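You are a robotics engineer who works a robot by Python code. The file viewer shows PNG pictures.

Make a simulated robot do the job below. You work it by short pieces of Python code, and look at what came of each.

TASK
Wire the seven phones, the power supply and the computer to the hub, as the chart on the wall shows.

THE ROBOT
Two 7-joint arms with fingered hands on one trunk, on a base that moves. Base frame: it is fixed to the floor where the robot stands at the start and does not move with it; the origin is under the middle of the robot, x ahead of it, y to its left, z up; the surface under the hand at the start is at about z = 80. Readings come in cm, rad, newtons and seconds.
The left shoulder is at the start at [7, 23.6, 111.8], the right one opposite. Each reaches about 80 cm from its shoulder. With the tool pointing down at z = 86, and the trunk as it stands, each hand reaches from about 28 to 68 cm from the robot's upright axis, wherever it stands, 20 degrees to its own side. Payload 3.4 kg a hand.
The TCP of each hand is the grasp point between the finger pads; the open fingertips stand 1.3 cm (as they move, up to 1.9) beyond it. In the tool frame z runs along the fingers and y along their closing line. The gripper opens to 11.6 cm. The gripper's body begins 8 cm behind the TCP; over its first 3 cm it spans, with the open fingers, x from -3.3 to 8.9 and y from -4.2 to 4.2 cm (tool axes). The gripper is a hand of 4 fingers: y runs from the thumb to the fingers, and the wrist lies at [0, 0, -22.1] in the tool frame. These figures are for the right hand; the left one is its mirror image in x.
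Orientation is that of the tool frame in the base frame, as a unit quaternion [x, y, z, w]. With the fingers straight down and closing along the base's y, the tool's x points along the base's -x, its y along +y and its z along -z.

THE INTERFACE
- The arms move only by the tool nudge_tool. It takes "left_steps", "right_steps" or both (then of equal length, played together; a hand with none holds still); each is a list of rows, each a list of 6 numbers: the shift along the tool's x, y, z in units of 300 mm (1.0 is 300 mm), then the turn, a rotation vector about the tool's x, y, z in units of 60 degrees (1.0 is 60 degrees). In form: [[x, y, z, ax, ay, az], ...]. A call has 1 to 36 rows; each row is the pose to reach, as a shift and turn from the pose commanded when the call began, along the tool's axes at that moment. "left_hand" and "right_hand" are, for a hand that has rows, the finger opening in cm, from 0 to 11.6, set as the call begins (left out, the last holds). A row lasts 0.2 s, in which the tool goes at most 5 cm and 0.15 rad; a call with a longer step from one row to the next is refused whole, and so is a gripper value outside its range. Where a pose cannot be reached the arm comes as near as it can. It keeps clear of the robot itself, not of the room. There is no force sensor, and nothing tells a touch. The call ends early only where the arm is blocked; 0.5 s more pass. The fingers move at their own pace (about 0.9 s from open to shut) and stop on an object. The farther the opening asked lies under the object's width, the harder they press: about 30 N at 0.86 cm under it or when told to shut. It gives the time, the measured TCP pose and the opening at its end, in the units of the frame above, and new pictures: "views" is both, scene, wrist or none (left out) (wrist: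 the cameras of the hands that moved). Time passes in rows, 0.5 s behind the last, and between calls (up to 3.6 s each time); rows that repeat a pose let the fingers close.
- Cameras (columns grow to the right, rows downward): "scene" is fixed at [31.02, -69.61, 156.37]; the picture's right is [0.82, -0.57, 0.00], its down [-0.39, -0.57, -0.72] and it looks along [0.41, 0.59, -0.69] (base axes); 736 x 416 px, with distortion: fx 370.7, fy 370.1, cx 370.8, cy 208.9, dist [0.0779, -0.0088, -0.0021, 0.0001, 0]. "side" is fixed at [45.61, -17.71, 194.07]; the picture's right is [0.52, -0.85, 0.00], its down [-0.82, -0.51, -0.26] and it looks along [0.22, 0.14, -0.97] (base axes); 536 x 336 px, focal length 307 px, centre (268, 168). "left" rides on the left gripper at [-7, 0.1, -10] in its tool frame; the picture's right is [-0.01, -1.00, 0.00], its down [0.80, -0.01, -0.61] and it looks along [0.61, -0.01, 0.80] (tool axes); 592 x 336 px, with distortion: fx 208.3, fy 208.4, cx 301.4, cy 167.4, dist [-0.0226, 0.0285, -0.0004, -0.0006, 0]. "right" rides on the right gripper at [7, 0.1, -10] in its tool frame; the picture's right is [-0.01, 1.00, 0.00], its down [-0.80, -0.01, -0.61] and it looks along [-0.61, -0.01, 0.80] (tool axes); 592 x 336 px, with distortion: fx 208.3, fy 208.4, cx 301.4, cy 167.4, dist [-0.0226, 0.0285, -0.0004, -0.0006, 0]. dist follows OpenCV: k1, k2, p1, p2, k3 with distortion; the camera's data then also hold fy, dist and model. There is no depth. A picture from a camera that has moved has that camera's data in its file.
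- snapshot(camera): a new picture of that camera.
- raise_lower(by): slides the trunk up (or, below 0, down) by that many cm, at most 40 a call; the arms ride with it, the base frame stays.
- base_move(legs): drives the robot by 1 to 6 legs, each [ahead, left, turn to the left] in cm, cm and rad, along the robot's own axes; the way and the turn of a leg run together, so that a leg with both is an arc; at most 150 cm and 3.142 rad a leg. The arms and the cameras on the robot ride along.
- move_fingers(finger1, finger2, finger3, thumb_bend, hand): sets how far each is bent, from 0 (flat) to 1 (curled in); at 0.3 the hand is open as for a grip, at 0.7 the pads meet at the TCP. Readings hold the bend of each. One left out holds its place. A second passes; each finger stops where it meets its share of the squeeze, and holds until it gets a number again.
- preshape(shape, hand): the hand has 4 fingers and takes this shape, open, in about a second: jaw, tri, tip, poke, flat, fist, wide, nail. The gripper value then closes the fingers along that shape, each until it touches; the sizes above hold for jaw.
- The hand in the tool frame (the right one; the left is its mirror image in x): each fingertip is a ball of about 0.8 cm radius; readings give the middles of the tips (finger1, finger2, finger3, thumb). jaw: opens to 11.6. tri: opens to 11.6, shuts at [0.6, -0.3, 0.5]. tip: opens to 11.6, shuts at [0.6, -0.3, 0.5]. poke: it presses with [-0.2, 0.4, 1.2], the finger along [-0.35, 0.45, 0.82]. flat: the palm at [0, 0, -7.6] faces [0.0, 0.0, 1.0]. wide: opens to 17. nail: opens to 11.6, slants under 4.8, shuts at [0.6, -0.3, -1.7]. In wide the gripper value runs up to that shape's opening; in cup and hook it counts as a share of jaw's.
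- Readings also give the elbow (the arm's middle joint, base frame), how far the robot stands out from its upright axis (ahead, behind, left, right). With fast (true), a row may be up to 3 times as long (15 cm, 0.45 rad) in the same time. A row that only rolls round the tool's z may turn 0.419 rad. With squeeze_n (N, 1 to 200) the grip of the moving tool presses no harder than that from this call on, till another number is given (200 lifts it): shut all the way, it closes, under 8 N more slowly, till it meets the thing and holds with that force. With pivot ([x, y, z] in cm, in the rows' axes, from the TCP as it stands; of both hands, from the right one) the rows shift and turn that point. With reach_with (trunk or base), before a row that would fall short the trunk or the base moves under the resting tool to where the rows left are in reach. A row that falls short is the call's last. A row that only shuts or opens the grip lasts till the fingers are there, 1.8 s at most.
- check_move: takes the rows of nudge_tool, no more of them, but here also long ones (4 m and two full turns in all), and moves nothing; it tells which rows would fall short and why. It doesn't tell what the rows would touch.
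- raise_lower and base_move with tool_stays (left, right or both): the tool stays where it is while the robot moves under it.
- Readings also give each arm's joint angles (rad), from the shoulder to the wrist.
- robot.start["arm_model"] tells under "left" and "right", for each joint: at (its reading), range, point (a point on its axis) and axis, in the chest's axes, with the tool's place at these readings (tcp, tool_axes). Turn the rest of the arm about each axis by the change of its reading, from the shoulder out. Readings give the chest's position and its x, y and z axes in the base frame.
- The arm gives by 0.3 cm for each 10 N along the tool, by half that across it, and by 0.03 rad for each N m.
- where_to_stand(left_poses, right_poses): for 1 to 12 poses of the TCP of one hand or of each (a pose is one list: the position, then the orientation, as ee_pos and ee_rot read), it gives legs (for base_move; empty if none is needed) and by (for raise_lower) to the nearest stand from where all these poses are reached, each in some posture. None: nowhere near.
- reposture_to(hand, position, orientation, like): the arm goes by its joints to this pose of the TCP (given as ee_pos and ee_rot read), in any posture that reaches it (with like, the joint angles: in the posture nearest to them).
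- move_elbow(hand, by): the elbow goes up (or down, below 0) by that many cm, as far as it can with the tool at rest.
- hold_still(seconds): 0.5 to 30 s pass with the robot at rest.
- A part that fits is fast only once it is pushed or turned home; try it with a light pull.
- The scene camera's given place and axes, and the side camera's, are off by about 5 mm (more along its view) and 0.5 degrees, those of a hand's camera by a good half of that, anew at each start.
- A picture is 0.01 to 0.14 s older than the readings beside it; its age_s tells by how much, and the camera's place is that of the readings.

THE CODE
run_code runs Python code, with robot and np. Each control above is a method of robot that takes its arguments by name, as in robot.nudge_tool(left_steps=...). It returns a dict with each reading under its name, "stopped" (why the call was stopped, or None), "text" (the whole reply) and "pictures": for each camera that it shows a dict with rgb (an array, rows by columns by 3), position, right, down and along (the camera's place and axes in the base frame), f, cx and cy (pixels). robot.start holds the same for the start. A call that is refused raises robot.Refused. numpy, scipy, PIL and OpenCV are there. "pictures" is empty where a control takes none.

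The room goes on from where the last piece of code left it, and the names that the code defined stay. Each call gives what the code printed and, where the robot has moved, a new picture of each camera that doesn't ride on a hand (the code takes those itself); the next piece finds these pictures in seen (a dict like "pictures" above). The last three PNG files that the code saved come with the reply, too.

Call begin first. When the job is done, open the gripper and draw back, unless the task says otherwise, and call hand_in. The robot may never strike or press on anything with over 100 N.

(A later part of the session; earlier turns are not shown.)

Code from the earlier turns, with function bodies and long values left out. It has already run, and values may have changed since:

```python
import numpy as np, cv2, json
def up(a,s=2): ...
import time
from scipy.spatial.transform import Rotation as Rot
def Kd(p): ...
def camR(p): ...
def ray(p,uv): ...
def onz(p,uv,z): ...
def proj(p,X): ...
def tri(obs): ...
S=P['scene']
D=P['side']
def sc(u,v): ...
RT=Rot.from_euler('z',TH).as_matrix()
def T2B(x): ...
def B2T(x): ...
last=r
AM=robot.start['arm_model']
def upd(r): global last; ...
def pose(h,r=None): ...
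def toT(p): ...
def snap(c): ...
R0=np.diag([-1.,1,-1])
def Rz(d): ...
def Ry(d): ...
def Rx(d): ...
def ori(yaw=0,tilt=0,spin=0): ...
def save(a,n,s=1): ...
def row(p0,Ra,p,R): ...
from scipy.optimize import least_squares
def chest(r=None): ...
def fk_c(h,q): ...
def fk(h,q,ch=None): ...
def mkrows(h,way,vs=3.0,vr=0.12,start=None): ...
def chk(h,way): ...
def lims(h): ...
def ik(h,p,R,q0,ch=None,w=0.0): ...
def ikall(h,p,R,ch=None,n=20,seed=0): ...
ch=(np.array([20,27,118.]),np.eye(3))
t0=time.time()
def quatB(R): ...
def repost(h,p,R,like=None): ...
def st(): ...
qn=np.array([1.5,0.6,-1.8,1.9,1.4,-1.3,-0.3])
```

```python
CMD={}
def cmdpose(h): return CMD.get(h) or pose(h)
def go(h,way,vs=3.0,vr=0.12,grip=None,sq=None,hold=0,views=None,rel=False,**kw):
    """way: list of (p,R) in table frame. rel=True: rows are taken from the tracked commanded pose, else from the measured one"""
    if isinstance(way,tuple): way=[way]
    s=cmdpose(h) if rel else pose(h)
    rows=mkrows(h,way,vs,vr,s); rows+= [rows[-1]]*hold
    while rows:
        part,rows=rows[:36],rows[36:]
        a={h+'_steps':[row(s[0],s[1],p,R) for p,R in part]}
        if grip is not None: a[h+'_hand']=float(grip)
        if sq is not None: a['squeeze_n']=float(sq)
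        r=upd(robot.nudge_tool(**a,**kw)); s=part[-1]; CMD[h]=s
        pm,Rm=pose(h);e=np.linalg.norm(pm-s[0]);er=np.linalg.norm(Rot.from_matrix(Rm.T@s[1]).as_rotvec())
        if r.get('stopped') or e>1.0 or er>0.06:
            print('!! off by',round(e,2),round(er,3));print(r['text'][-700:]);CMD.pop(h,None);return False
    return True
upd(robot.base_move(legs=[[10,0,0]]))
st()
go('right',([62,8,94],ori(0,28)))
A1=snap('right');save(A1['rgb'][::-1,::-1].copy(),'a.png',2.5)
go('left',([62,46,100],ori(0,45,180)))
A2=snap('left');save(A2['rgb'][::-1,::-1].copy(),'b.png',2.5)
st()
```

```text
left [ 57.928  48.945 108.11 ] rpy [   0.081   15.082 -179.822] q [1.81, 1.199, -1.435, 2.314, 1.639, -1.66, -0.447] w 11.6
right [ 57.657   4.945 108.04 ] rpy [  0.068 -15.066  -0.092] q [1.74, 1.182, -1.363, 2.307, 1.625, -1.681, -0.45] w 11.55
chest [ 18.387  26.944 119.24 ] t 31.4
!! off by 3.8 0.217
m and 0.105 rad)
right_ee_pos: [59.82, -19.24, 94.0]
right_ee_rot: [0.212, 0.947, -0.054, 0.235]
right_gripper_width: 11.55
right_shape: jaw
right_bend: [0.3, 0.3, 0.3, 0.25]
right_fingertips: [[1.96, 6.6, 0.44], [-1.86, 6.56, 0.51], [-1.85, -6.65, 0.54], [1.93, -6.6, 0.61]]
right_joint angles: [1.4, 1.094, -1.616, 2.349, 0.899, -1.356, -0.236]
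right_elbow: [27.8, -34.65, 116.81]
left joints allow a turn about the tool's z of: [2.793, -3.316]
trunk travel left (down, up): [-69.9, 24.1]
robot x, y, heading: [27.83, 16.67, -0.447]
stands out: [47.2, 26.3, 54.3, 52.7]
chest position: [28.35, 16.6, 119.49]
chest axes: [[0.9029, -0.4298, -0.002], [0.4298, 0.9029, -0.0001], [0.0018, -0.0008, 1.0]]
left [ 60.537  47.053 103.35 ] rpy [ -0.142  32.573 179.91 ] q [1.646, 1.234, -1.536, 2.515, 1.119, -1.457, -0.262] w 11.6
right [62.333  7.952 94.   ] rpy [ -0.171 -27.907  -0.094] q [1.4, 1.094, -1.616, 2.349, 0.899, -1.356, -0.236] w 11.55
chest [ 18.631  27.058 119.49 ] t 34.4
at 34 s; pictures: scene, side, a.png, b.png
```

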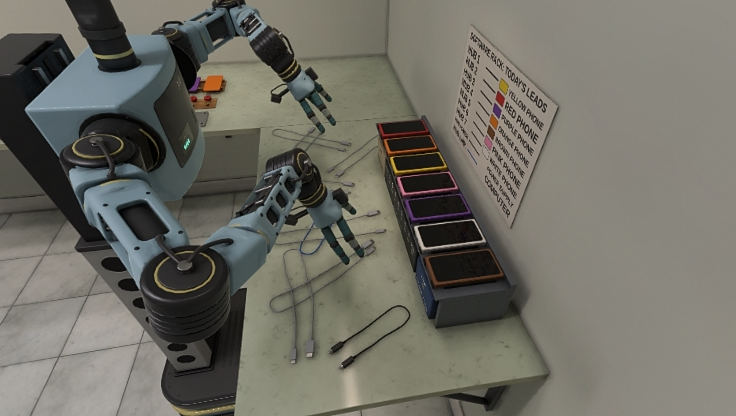

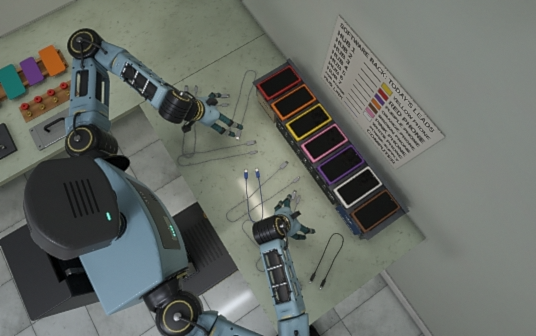

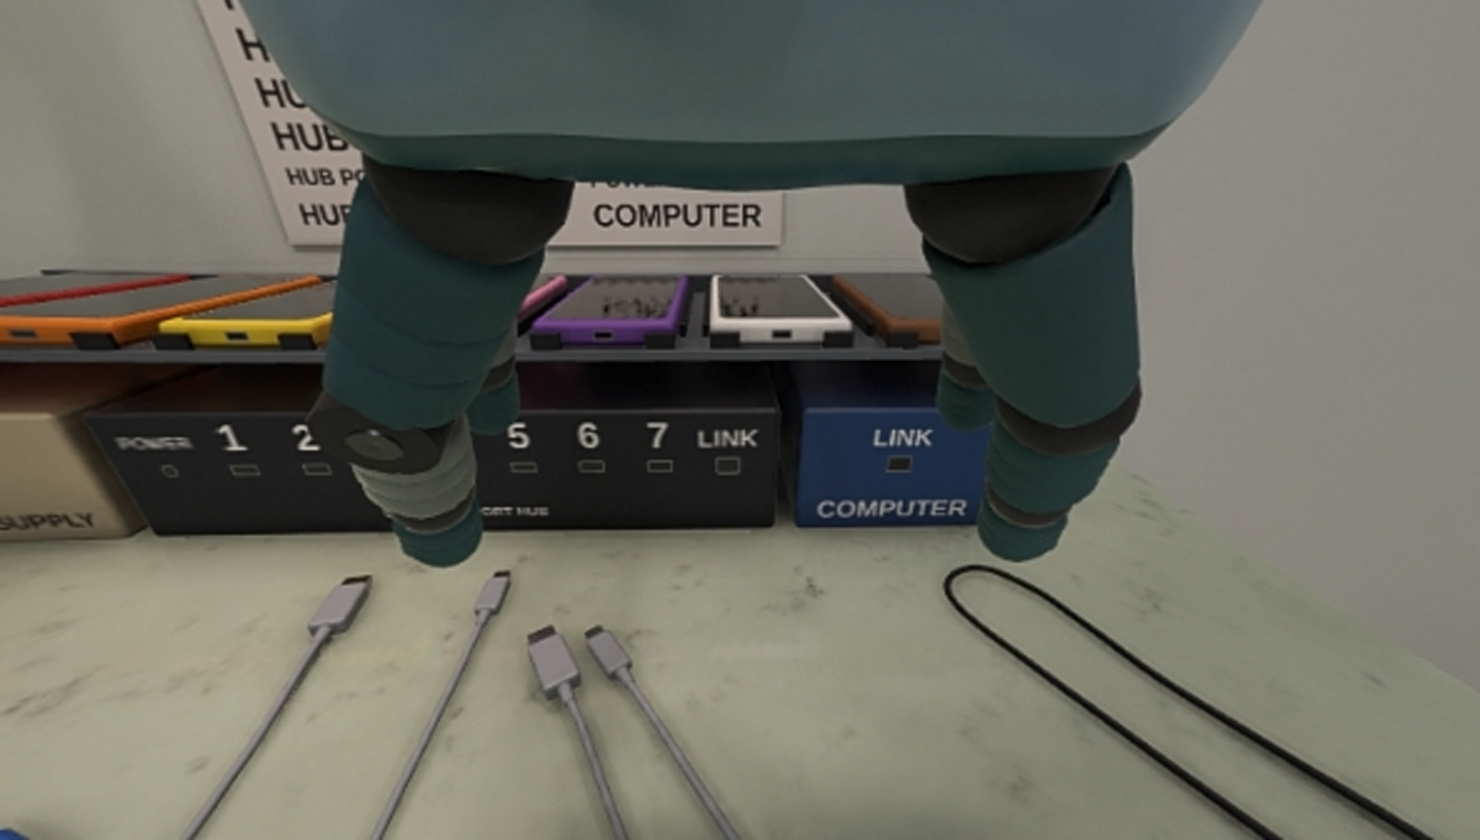

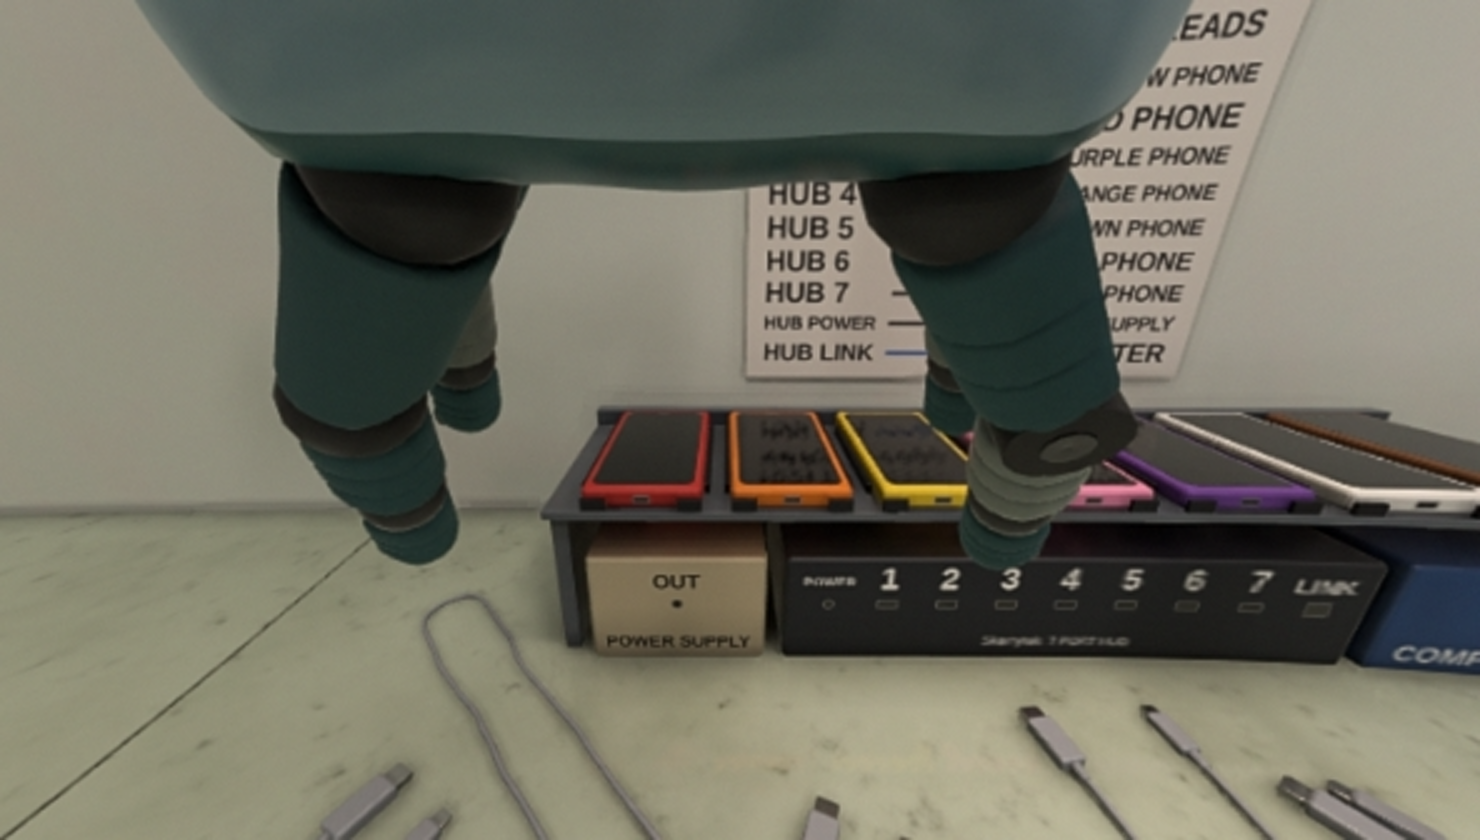

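```python
go('left',([58,58,106],ori(0,10,180)))
SV=[]
for v in [-1,14,24,34]:
    ok=go('right',([71,v,88],ori(0,28)))
    SV.append(snap('right'));print(pose('right')[0],SV[-1]['position'],last['right_joint angles'])
    if not ok:break
def flip(a): return a[::-1,::-1].copy()
save(np.vstack([flip(SV[0]['rgb'])[70:270,150:440],flip(SV[1]['rgb'])[70:270,150:440]]),'a.png',4)
save(np.vstack([flip(SV[2]['rgb'])[70:270,150:440],flip(SV[3]['rgb'])[70:270,150:440]]),'b.png',4)
```

```text
[71.044 -0.931 87.94 ] [60.241 -0.901 93.46 ] [1.306, 1.147, -1.639, 1.936, 0.939, -1.004, -0.593]
[71.148 14.147 88.01 ] [60.209 14.301 93.62 ] [1.353, 0.712, -1.682, 1.878, 0.848, -1.229, -0.244]
[70.91  23.753 88.06 ] [60.1   24.034 93.41 ] [1.325, 0.394, -1.651, 1.707, 0.829, -1.337, -0.14]
[70.992 34.116 87.96 ] [60.189 34.147 93.52 ] [1.311, 0.033, -1.642, 1.379, 0.838, -1.365, -0.119]
at 42 s; pictures: scene, side, a.png, b.png
```

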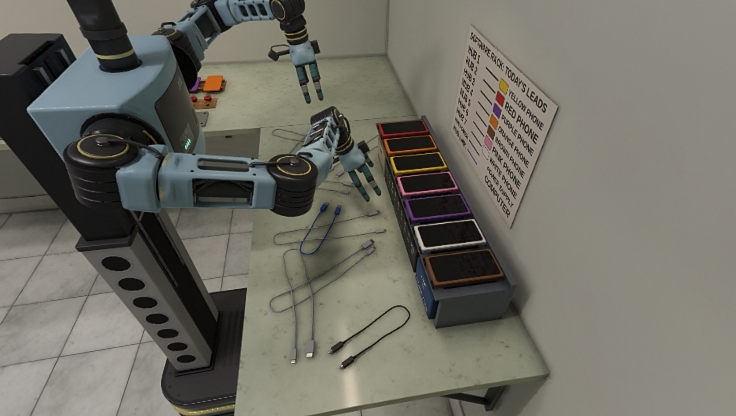

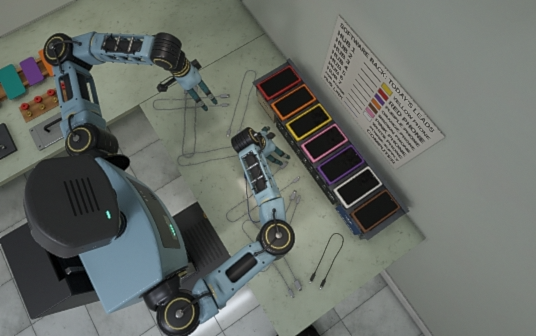

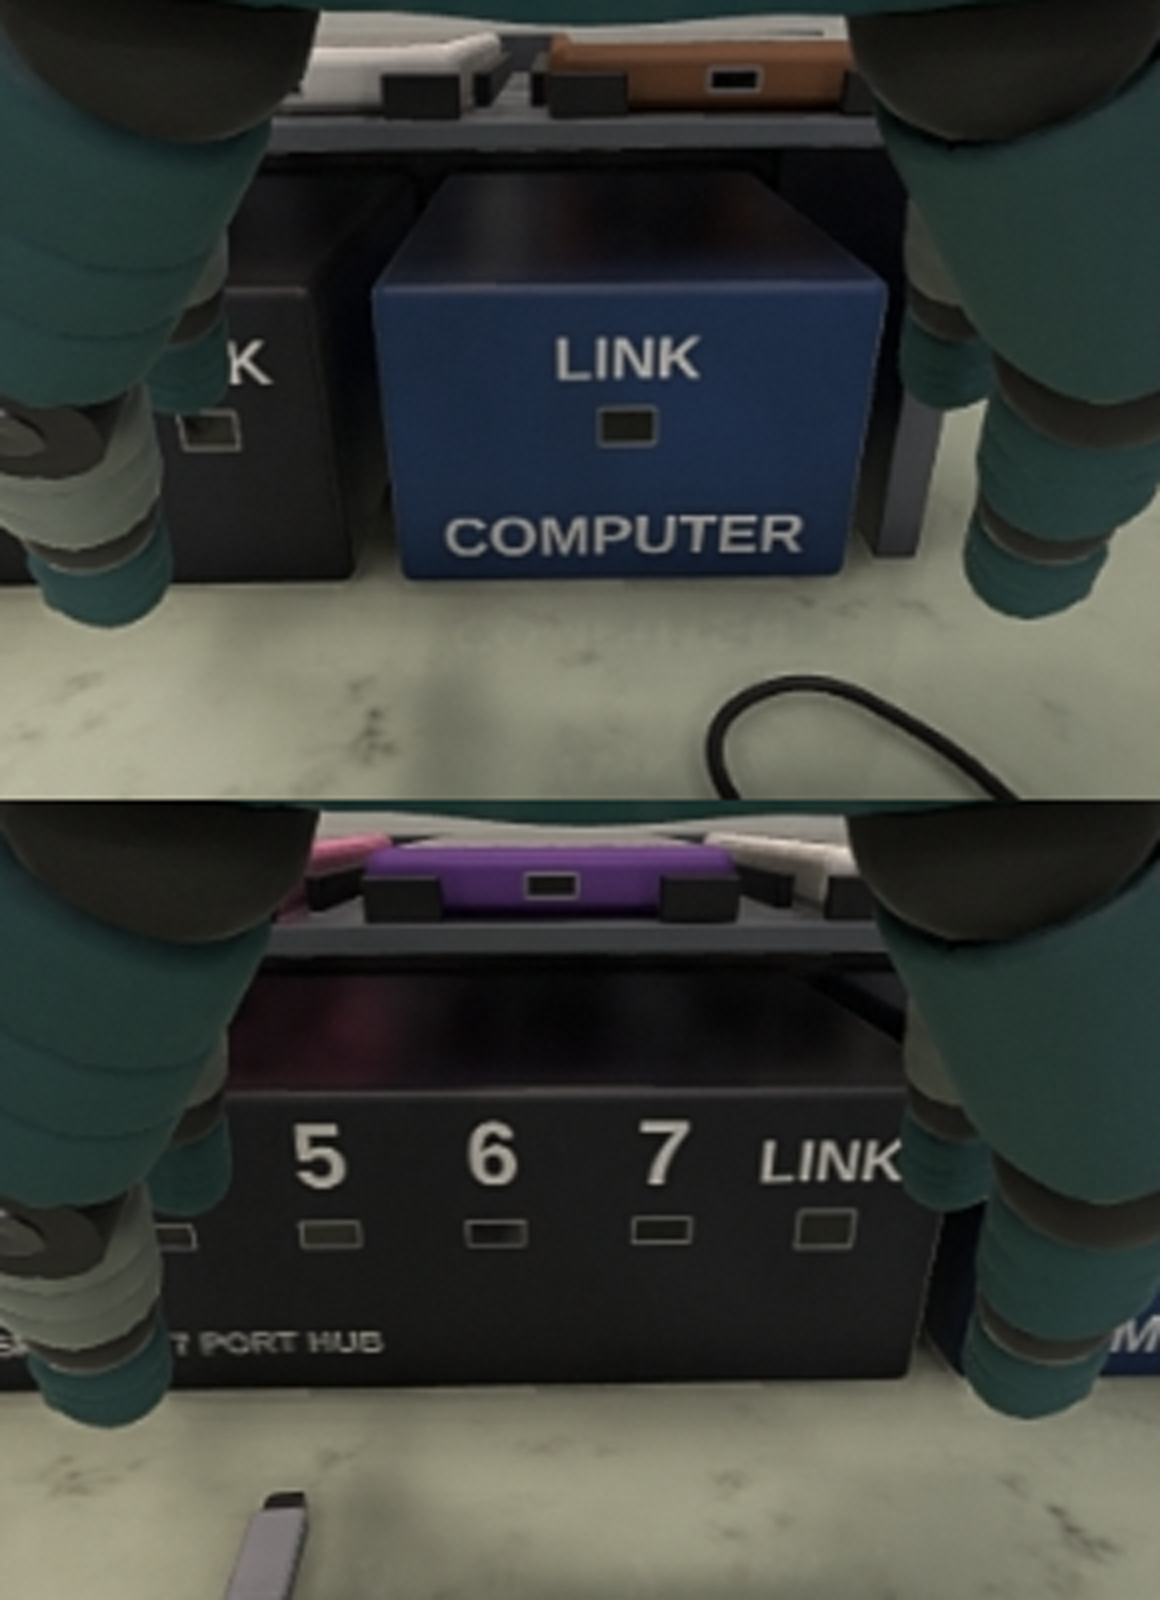

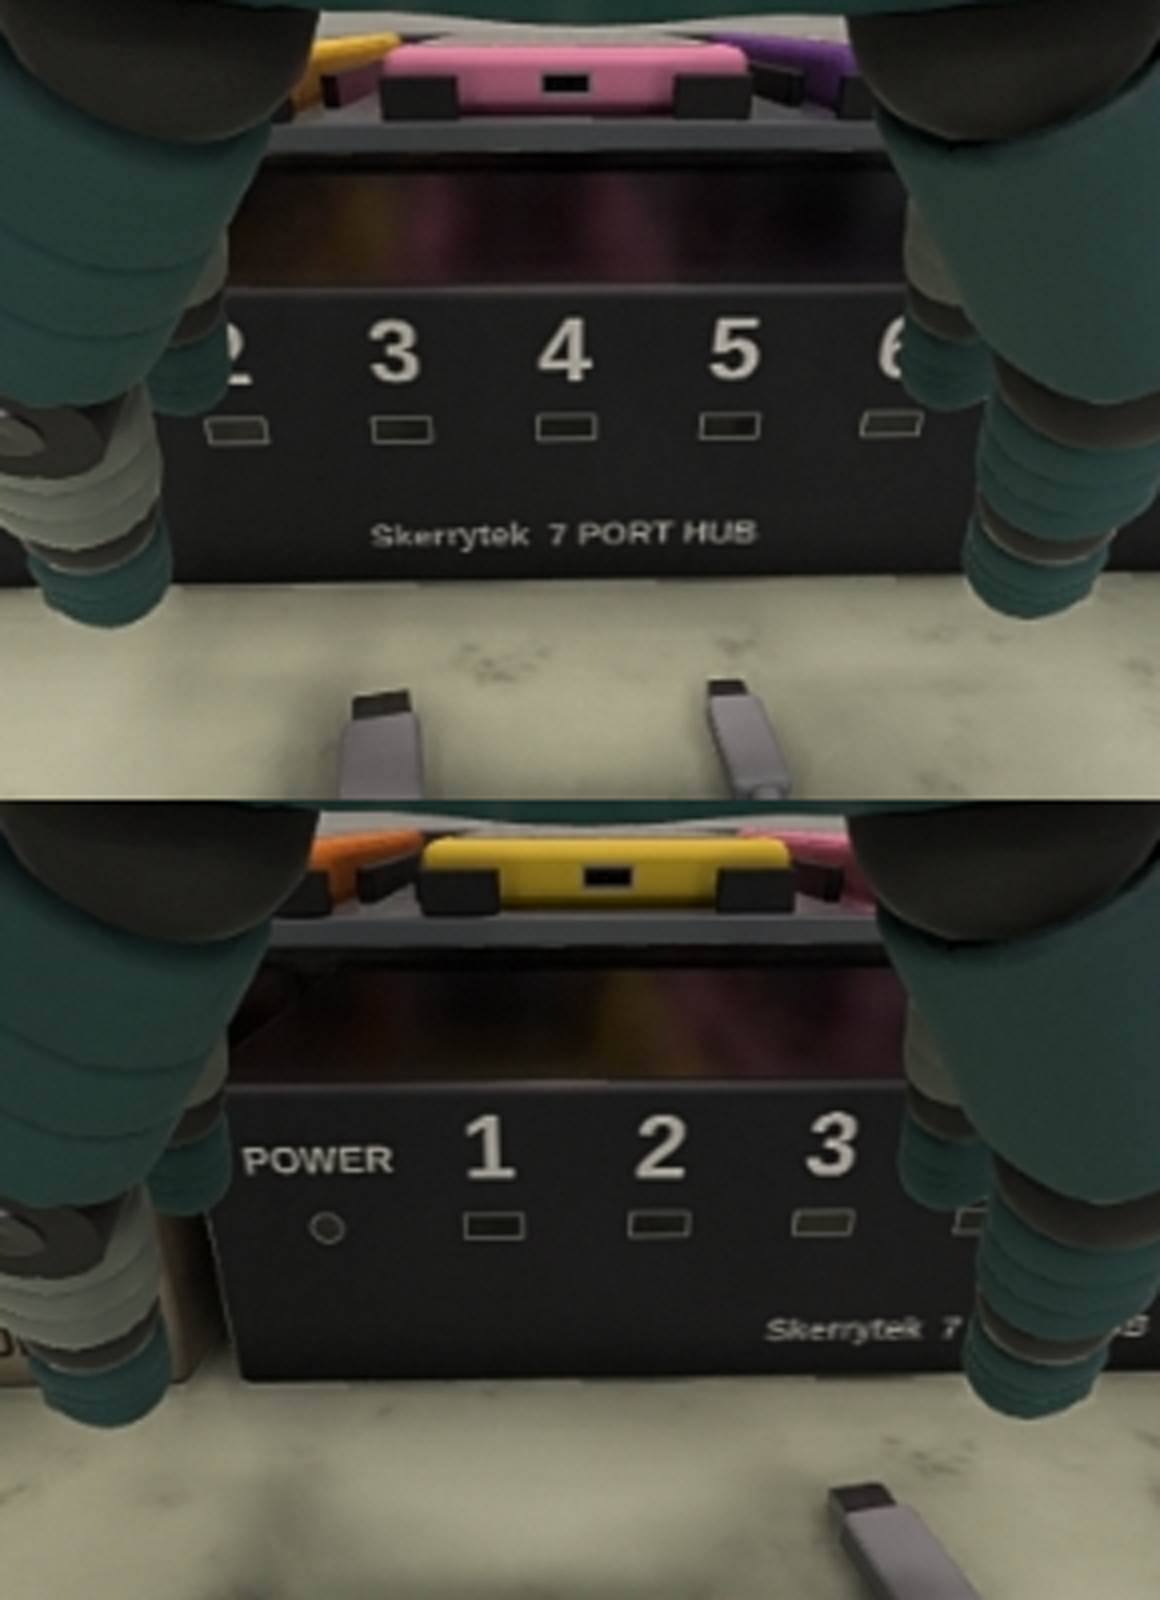

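```python
def uf(X,Y,x0=150,y0=70,s=4): return np.array([591-(x0+(X+.5)/s-.5),335-(y0+(Y+.5)/s-.5)])
def uf2(X,Y): return uf(X,Y,0,0,2.5)
print('LINK',tri([(SV[0],uf(210,430)),(SV[1],uf(825,429)),(A1,uf2(728,465))]))
print('6',tri([(SV[2],uf(891,424)),(SV[1],uf(496,433)),(A1,uf2(591,466)),(A2,uf2(1186,606))]))
print('5',tri([(SV[2],uf(729,426)),(SV[1],uf(331,434)),(A1,uf2(523,467)),(A2,uf2(1126,605))]))
print('2',tri([(SV[2],uf(238,432)),(SV[3],uf(659,424)),(A1,uf2(316,469)),(A2,uf2(946,604))]))
print('POW',tri([(SV[3],uf(327,427)),(A1,uf2(170,470)),(A2,uf2(828,604))]))
print('comp',tri([(SV[0],uf(627,426)),(A1,uf2(899,463))]))
print('purple',tri([(SV[1],uf(552,86)),(A1,uf2(603,335)),(A2,uf2(1250,503))]))
print('yellow',tri([(SV[3],uf(608,77)),(A1,uf2(236,336)),(A2,uf2(944,500))]))
def rect(p,o,a,b,na,nb,res):
    """orthoview: o + a*i*res + b*j*res"""
    j,i=np.mgrid[0:nb,0:na]
    X=np.array(o,float)+i[...,None]*res*np.array(a,float)+j[...,None]*res*np.array(b,float)
    c=(X-p['position'])@camR(p).T;K,d=Kd(p)
    x=c[...,0]/c[...,2];y=c[...,1]/c[...,2];r2=x*x+y*y;k=1+d[0]*r2+d[1]*r2*r2
    xd=x*k+2*d[2]*x*y+d[3]*(r2+2*x*x);yd=y*k+d[2]*(r2+2*y*y)+2*d[3]*x*y
    mx=(K[0,0]*xd+K[0,2]).astype(np.float32);my=(K[1,1]*yd+K[1,2]).astype(np.float32)
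    mx[c[...,2]<=0]=-10
    return cv2.remap(p['rgb'],mx,my,cv2.INTER_CUBIC)
ST=toT(S);DT=toT(D)
save(rect(ST,[97.7,48,136],[0,-1,0],[0,0,-1],900,900,0.05),'a.png')
save(rect(DT,[82,85,80.2],[0,-1,0],[-1,0,0],1400,640,0.075),'b.png')
```

```text
LINK (array([78.246,  7.684, 84.298]), [array([ 0.2, -0.3]), array([ 0.1, -0.4]), array([-0.1,  0.5])])
6 (array([78.365, 15.762, 84.144]), [array([1.3, 0.4]), array([ 0.4, -1.1]), array([-0.5,  0. ]), array([-0.7,  0.3])])
5 (array([78.297, 19.777, 84.171]), [array([1.1, 0.5]), array([ 0.2, -1.3]), array([-0.5,  0.2]), array([-0.5,  0.2])])
2 (array([78.225, 31.786, 84.178]), [array([1.2, 0.6]), array([ 2.3, -1.7]), array([-1.2,  0.3]), array([-1.5,  0.3])])
POW (array([78.237, 39.9  , 84.197]), [array([ 2.6, -1.5]), array([-1.1,  0.2]), array([-1. ,  0.7])])
comp (array([78.305, -2.475, 84.273]), [array([ 0. , -0.2]), array([-0. ,  0.2])])
purple (array([78.382, 14.338, 92.114]), [array([ 0.7, -1.9]), array([-0. ,  0.2]), array([-0.6,  0.7])])
yellow (array([78.118, 33.187, 92.2  ]), [array([ 2.7, -1.2]), array([-0.5,  0.2]), array([-1.3,  0.3])])
at 42 s; pictures: a.png, b.png
```

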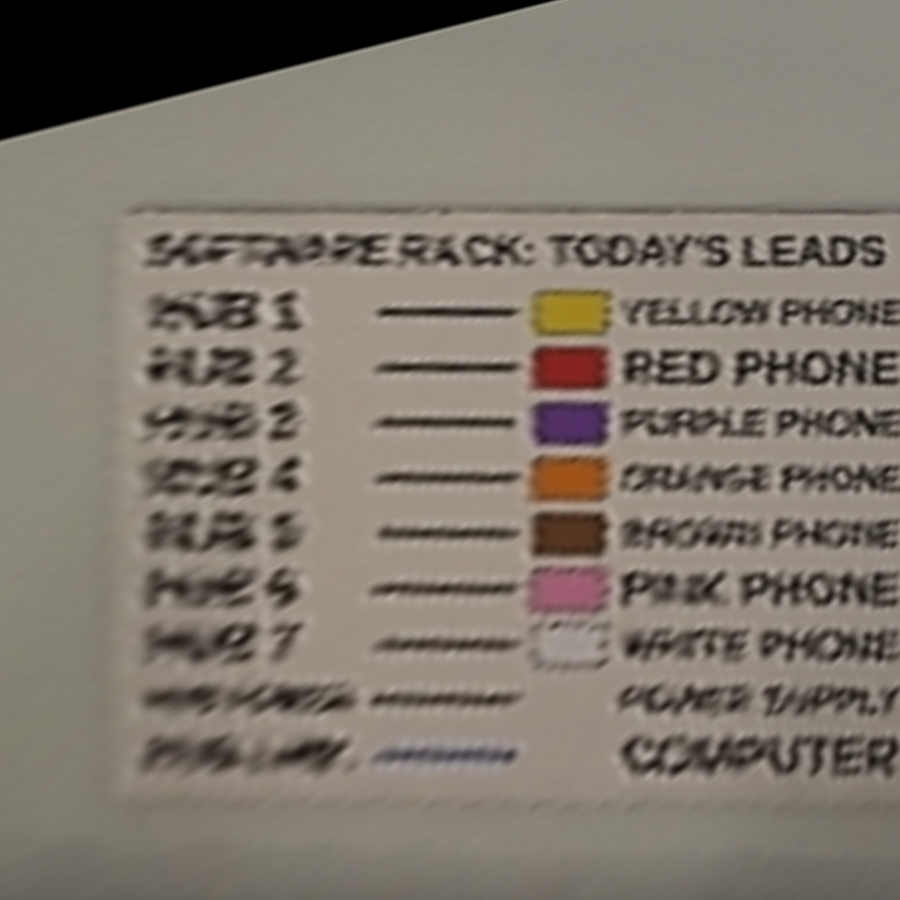

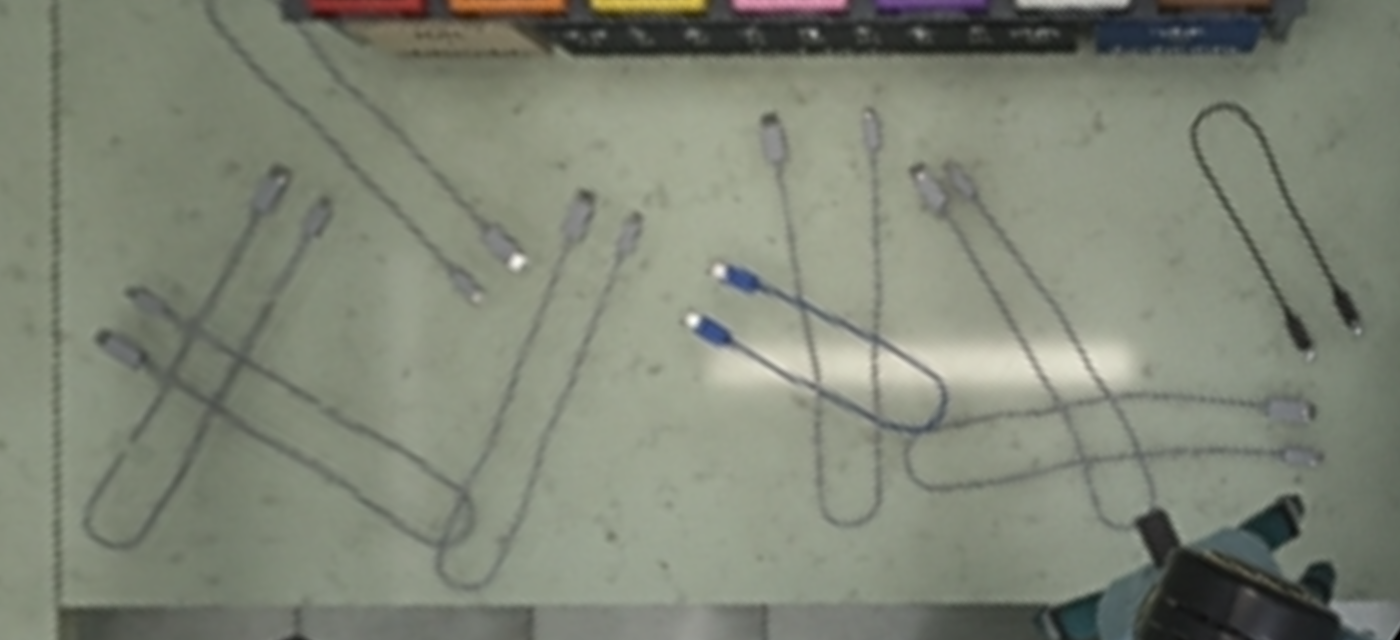

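```python
go('right',[([62,22,96],ori(0,0)),([58,18,98],ori(90,0))])
print(chk('left',[([58,45,102],ori(-90,30,180)),([58,27,98.5],ori(-90,50,180))]))
st()
```

```text
every row is in reach
left fingertips at the last pose, as now bent (base frame): [[58.6, 3.3, 96.7], [57.5, 1.1, 99.6], [69.5, -4.5, 99.6], [70.5, -2.2, 96.7]]
left [ 58.017  58.02  105.7  ] rpy [  0.47   10.461 179.723] q [1.703, 1.459, -1.41, 2.234, 1.639, -1.658, -0.789] w 11.6
right [58.019 17.869 97.99 ] rpy [-0.062 -0.097 90.192] q [1.417, 0.644, -1.384, 2.016, 1.496, -1.703, -1.798] w 11.55
chest [ 18.524  27.075 119.3  ] t 46.8
at 47 s; pictures: scene, side
```

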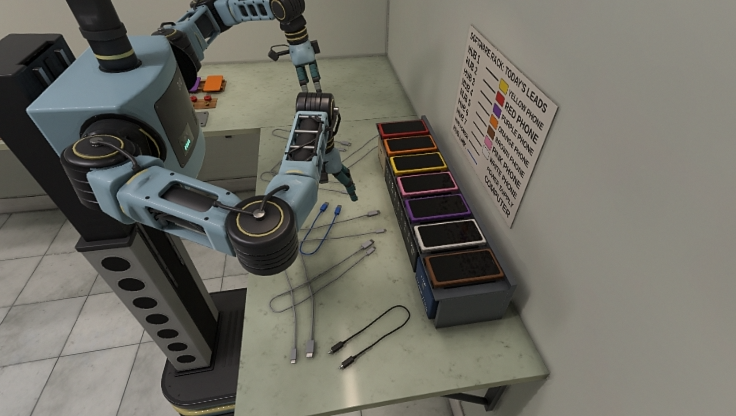

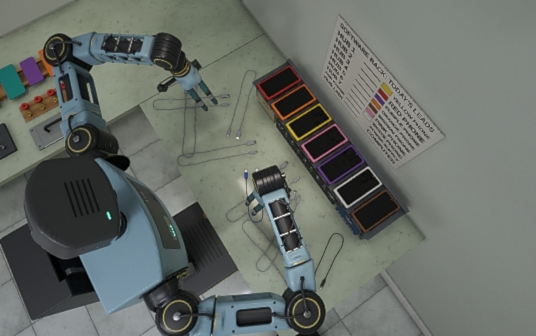

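```python
upd(robot.preshape(shape='wide',hand='left'))
go('left',[([58,45,102],ori(-90,30,180)),([58,25,97.5],ori(-90,50,180))])
ims=[]
def fingerview():
    L=snap('left');p,R=pose('right')
    im=rect(L,p+R@np.array([-1.9,7,-6]),-R[:,1],R[:,2],700,450,0.02)
    for k in range(0,700,50): cv2.line(im,(k,0),(k,449),(255,255,0) if k==350 else (90,90,0),1)
    for k in range(0,450,50): cv2.line(im,(0,k),(699,k),(255,255,0) if k==300 else (90,90,0),1)
    return im,L
for shp,ws in [('jaw',[2.6,1.5]),('nail',[4.6,2.6,1.5,1.0])]:
    upd(robot.preshape(shape=shp,hand='right'))
    for w in ws:
        upd(robot.nudge_tool(right_steps=[[0]*6]*5,right_hand=w))
        print(shp,w,last['right_fingertips'])
        im,L=fingerview();ims.append(im)
save(np.vstack([np.hstack(ims[0:2]),np.hstack(ims[2:4]),np.hstack(ims[4:6])]),'a.png')
save(flip(L['rgb']),'b.png',2)
```

```text
jaw 2.6 [[1.87, 2.09, 0.5], [-1.91, 2.05, 0.5], [-1.88, -2.09, 0.52], [1.89, -2.09, 0.38]]
jaw 1.5 [[1.88, 1.42, 0.51], [-1.86, 1.57, 0.44], [-1.91, -1.58, 0.54], [1.9, -1.62, 0.46]]
nail 4.6 [[1.92, 2.77, -1.4], [-1.84, 2.72, -1.36], [-1.95, -2.8, -1.42], [1.85, -2.83, -1.5]]
nail 2.6 [[1.93, 2.15, -1.73], [-1.92, 2.1, -1.62], [-1.89, -2.11, -1.69], [1.86, -2.08, -1.66]]
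nail 1.5 [[1.93, 1.56, -1.78], [-1.92, 1.54, -1.81], [-1.86, -1.44, -1.74], [1.87, -1.61, -1.73]]
nail 1.0 [[1.91, 1.27, -1.66], [-1.91, 1.35, -1.72], [-1.91, -1.31, -1.78], [1.92, -1.36, -1.68]]
at 66 s; pictures: scene, side, a.png, b.png
```

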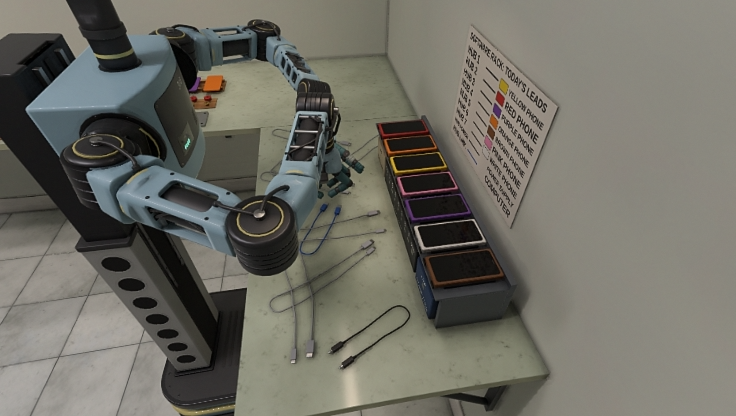

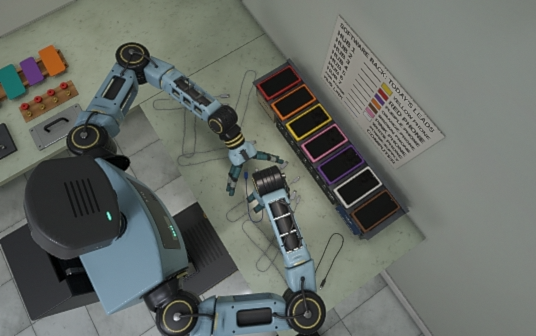

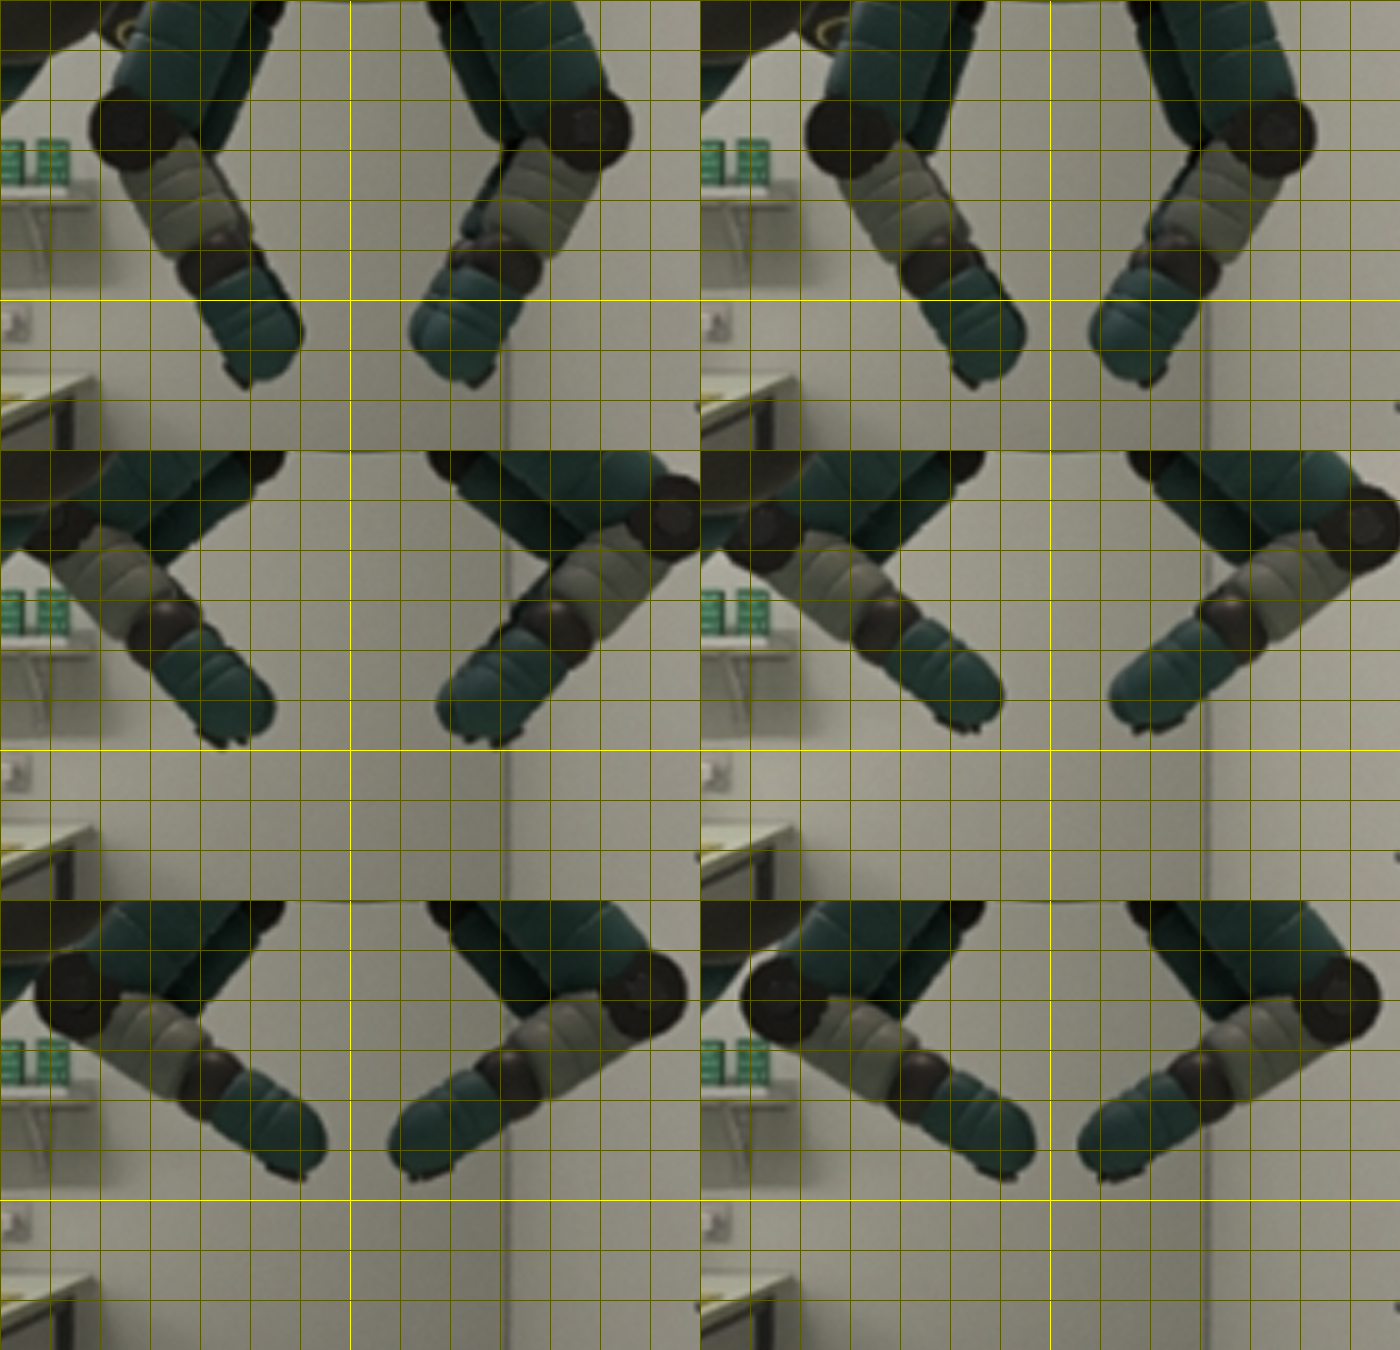

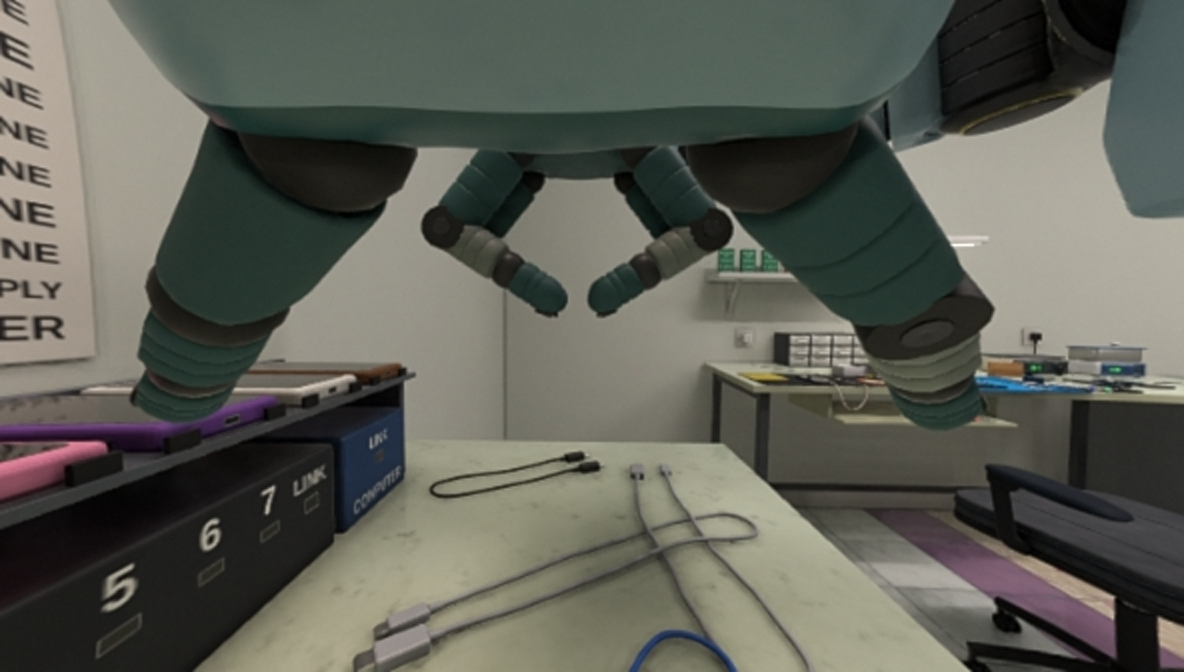

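```python
go('left',[([58,40,102],ori(-90,35,180)),([58,56,104],ori(-45,10,180))])
upd(robot.preshape(shape='jaw',hand='left'))
upd(robot.preshape(shape='wide',hand='right'))
CV={'right':list(SV)+[A1],'left':[A2]}
def tour(h,L):
    for p,R in L:
        t=chk(h,[(p,R)])
        if not t.startswith('every'): print('skip',p,t[:200]);continue
        if not go(h,(p,R),hold=2): break
        CV[h].append(snap(h))
tour('right',[([66,22,90],ori(90,-30)),([66,24,86],ori(60,10)),([68,22,86],ori(45,35)),([72,24,85],ori(0,40)),([72,24,90],ori(0,40)),([72,22,85],ori(0,0)),([70,22,92],ori(0,10)),([68,20,88],ori(-35,20)),([68,10,88],ori(30,20))])
print(len(CV['right']))
save(np.vstack([np.hstack([flip(CV['right'][i]['rgb']) for i in ii]) for ii in [(5,6),(7,8),(9,10)]]),'a.png',1.3)
```

```text
14
at 88 s; pictures: scene, side, a.png
```

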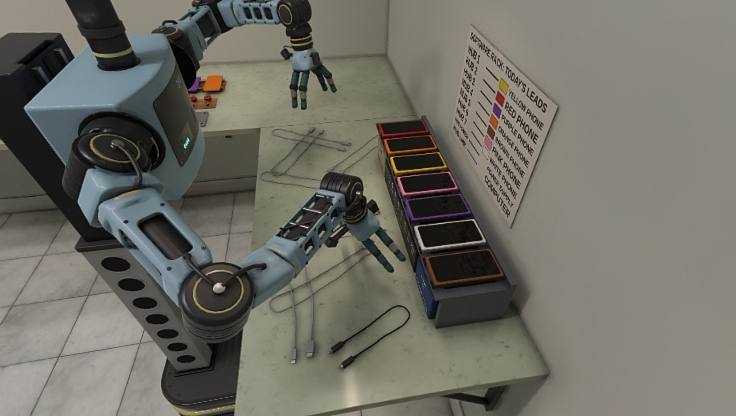

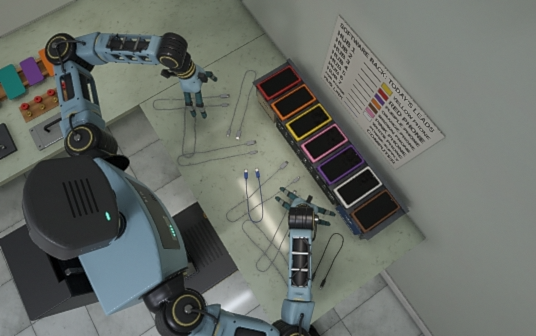

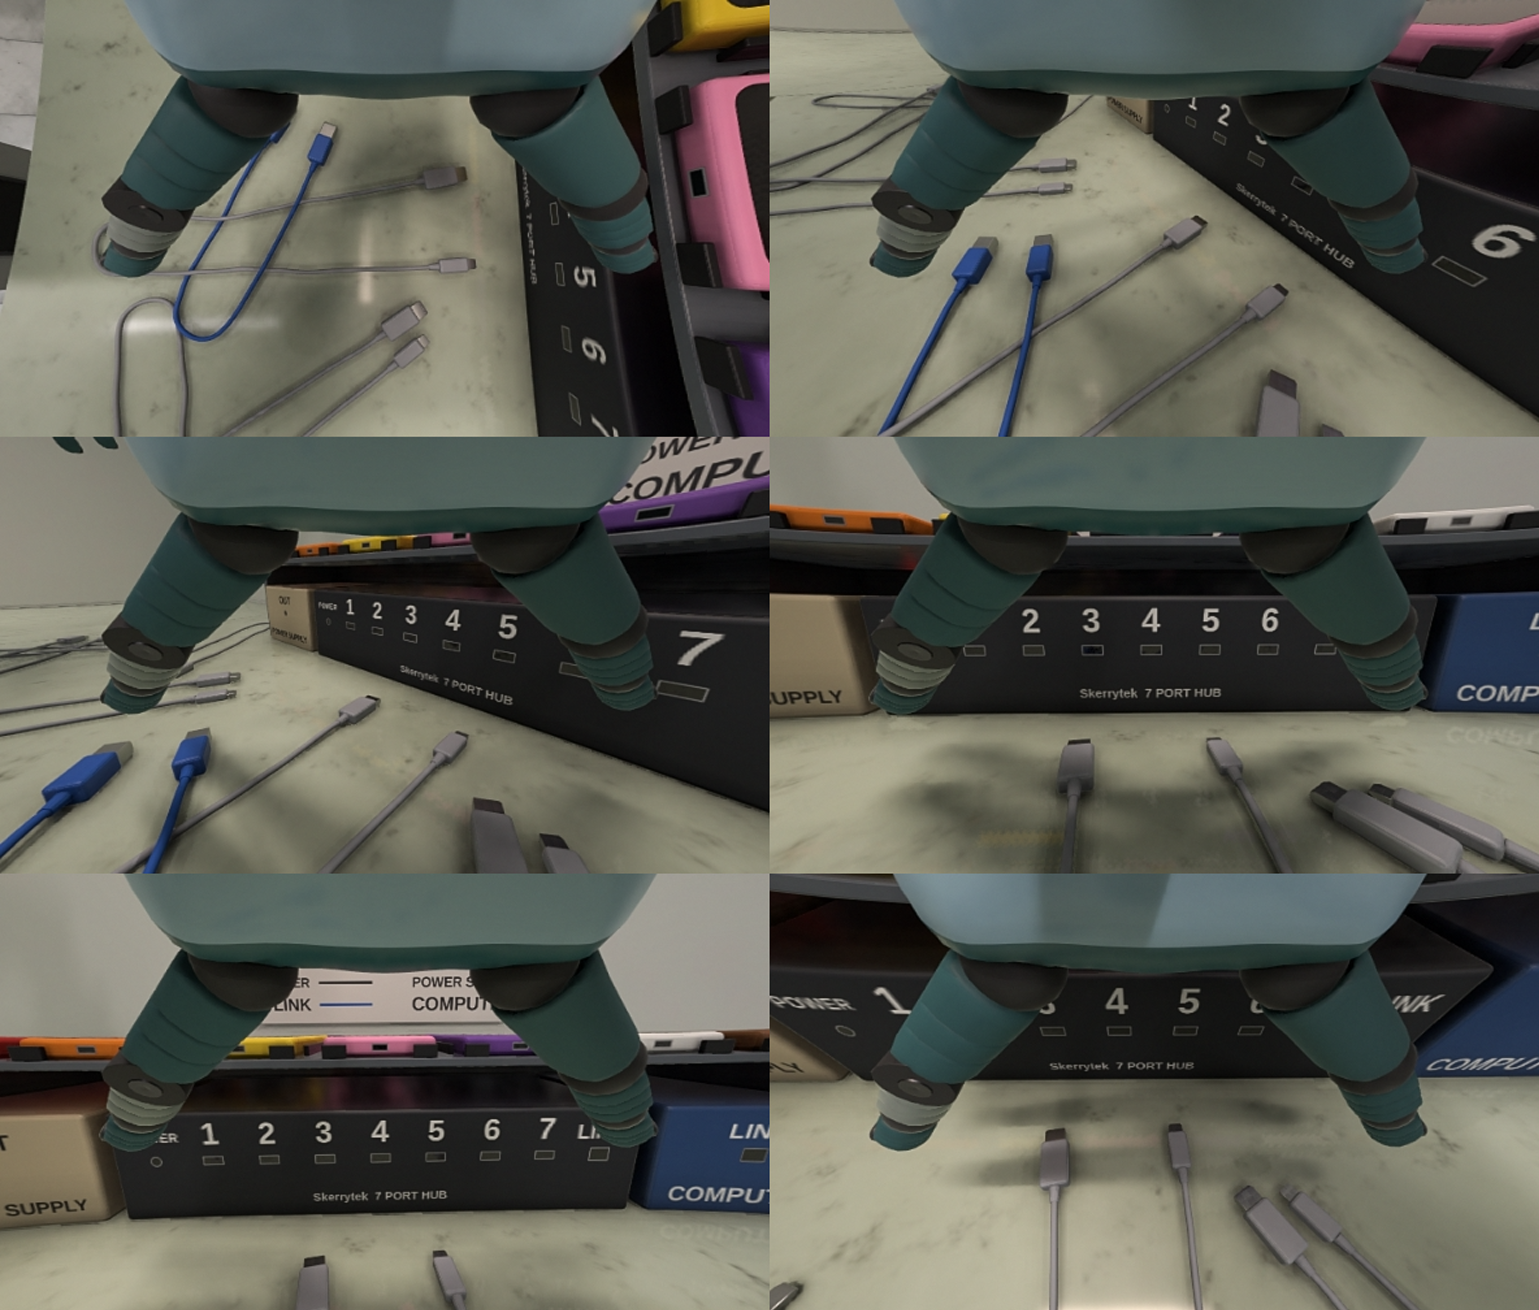

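```python
go('right',([62,-5,100],ori(20,10)))
upd(robot.preshape(shape='jaw',hand='right'))
tour('left',[([66,52,92],ori(0,10,180)),([71,52,88],ori(0,28,180)),([71,42,89],ori(0,35,180)),([71,33,86],ori(0,0,180)),([69,34,87],ori(-50,40,180)),([68,26,93],ori(-60,45,180)),([70,24,88],ori(0,25,180)),([68,28,88],ori(25,15,180)),([68,32,90],ori(-80,0,180)),([68,40,94],ori(-20,0,180))])
print(len(CV['left']))
ims=[rect(p,[78.3,58,94],[0,-1,0],[0,0,-1],1700,360,0.04) for p in [CV['right'][9],CV['left'][3],CV['left'][2]]]
save(np.vstack(ims),'a.png')
for h in CV:
    o=np.array([np.r_[p['tool'][1].T@(p['position']-p['tool'][0]),np.degrees(Rot.from_matrix((p['tool'][1].T@camR(p).T)@(CV[h][0]['tool'][1].T@camR(CV[h][0]).T).T).as_rotvec())] for p in CV[h]])
    print(h,o.mean(0),o.std(0))
```

```text
11
right [ 6.988  0.128 -9.964  0.043 -0.044 -0.016] [0.068 0.103 0.085 0.065 0.074 0.07 ]
left [ -7.024   0.169 -10.015   0.029  -0.05   -0.051] [0.115 0.09  0.066 0.057 0.056 0.045]
at 112 s; pictures: scene, side, a.png
```

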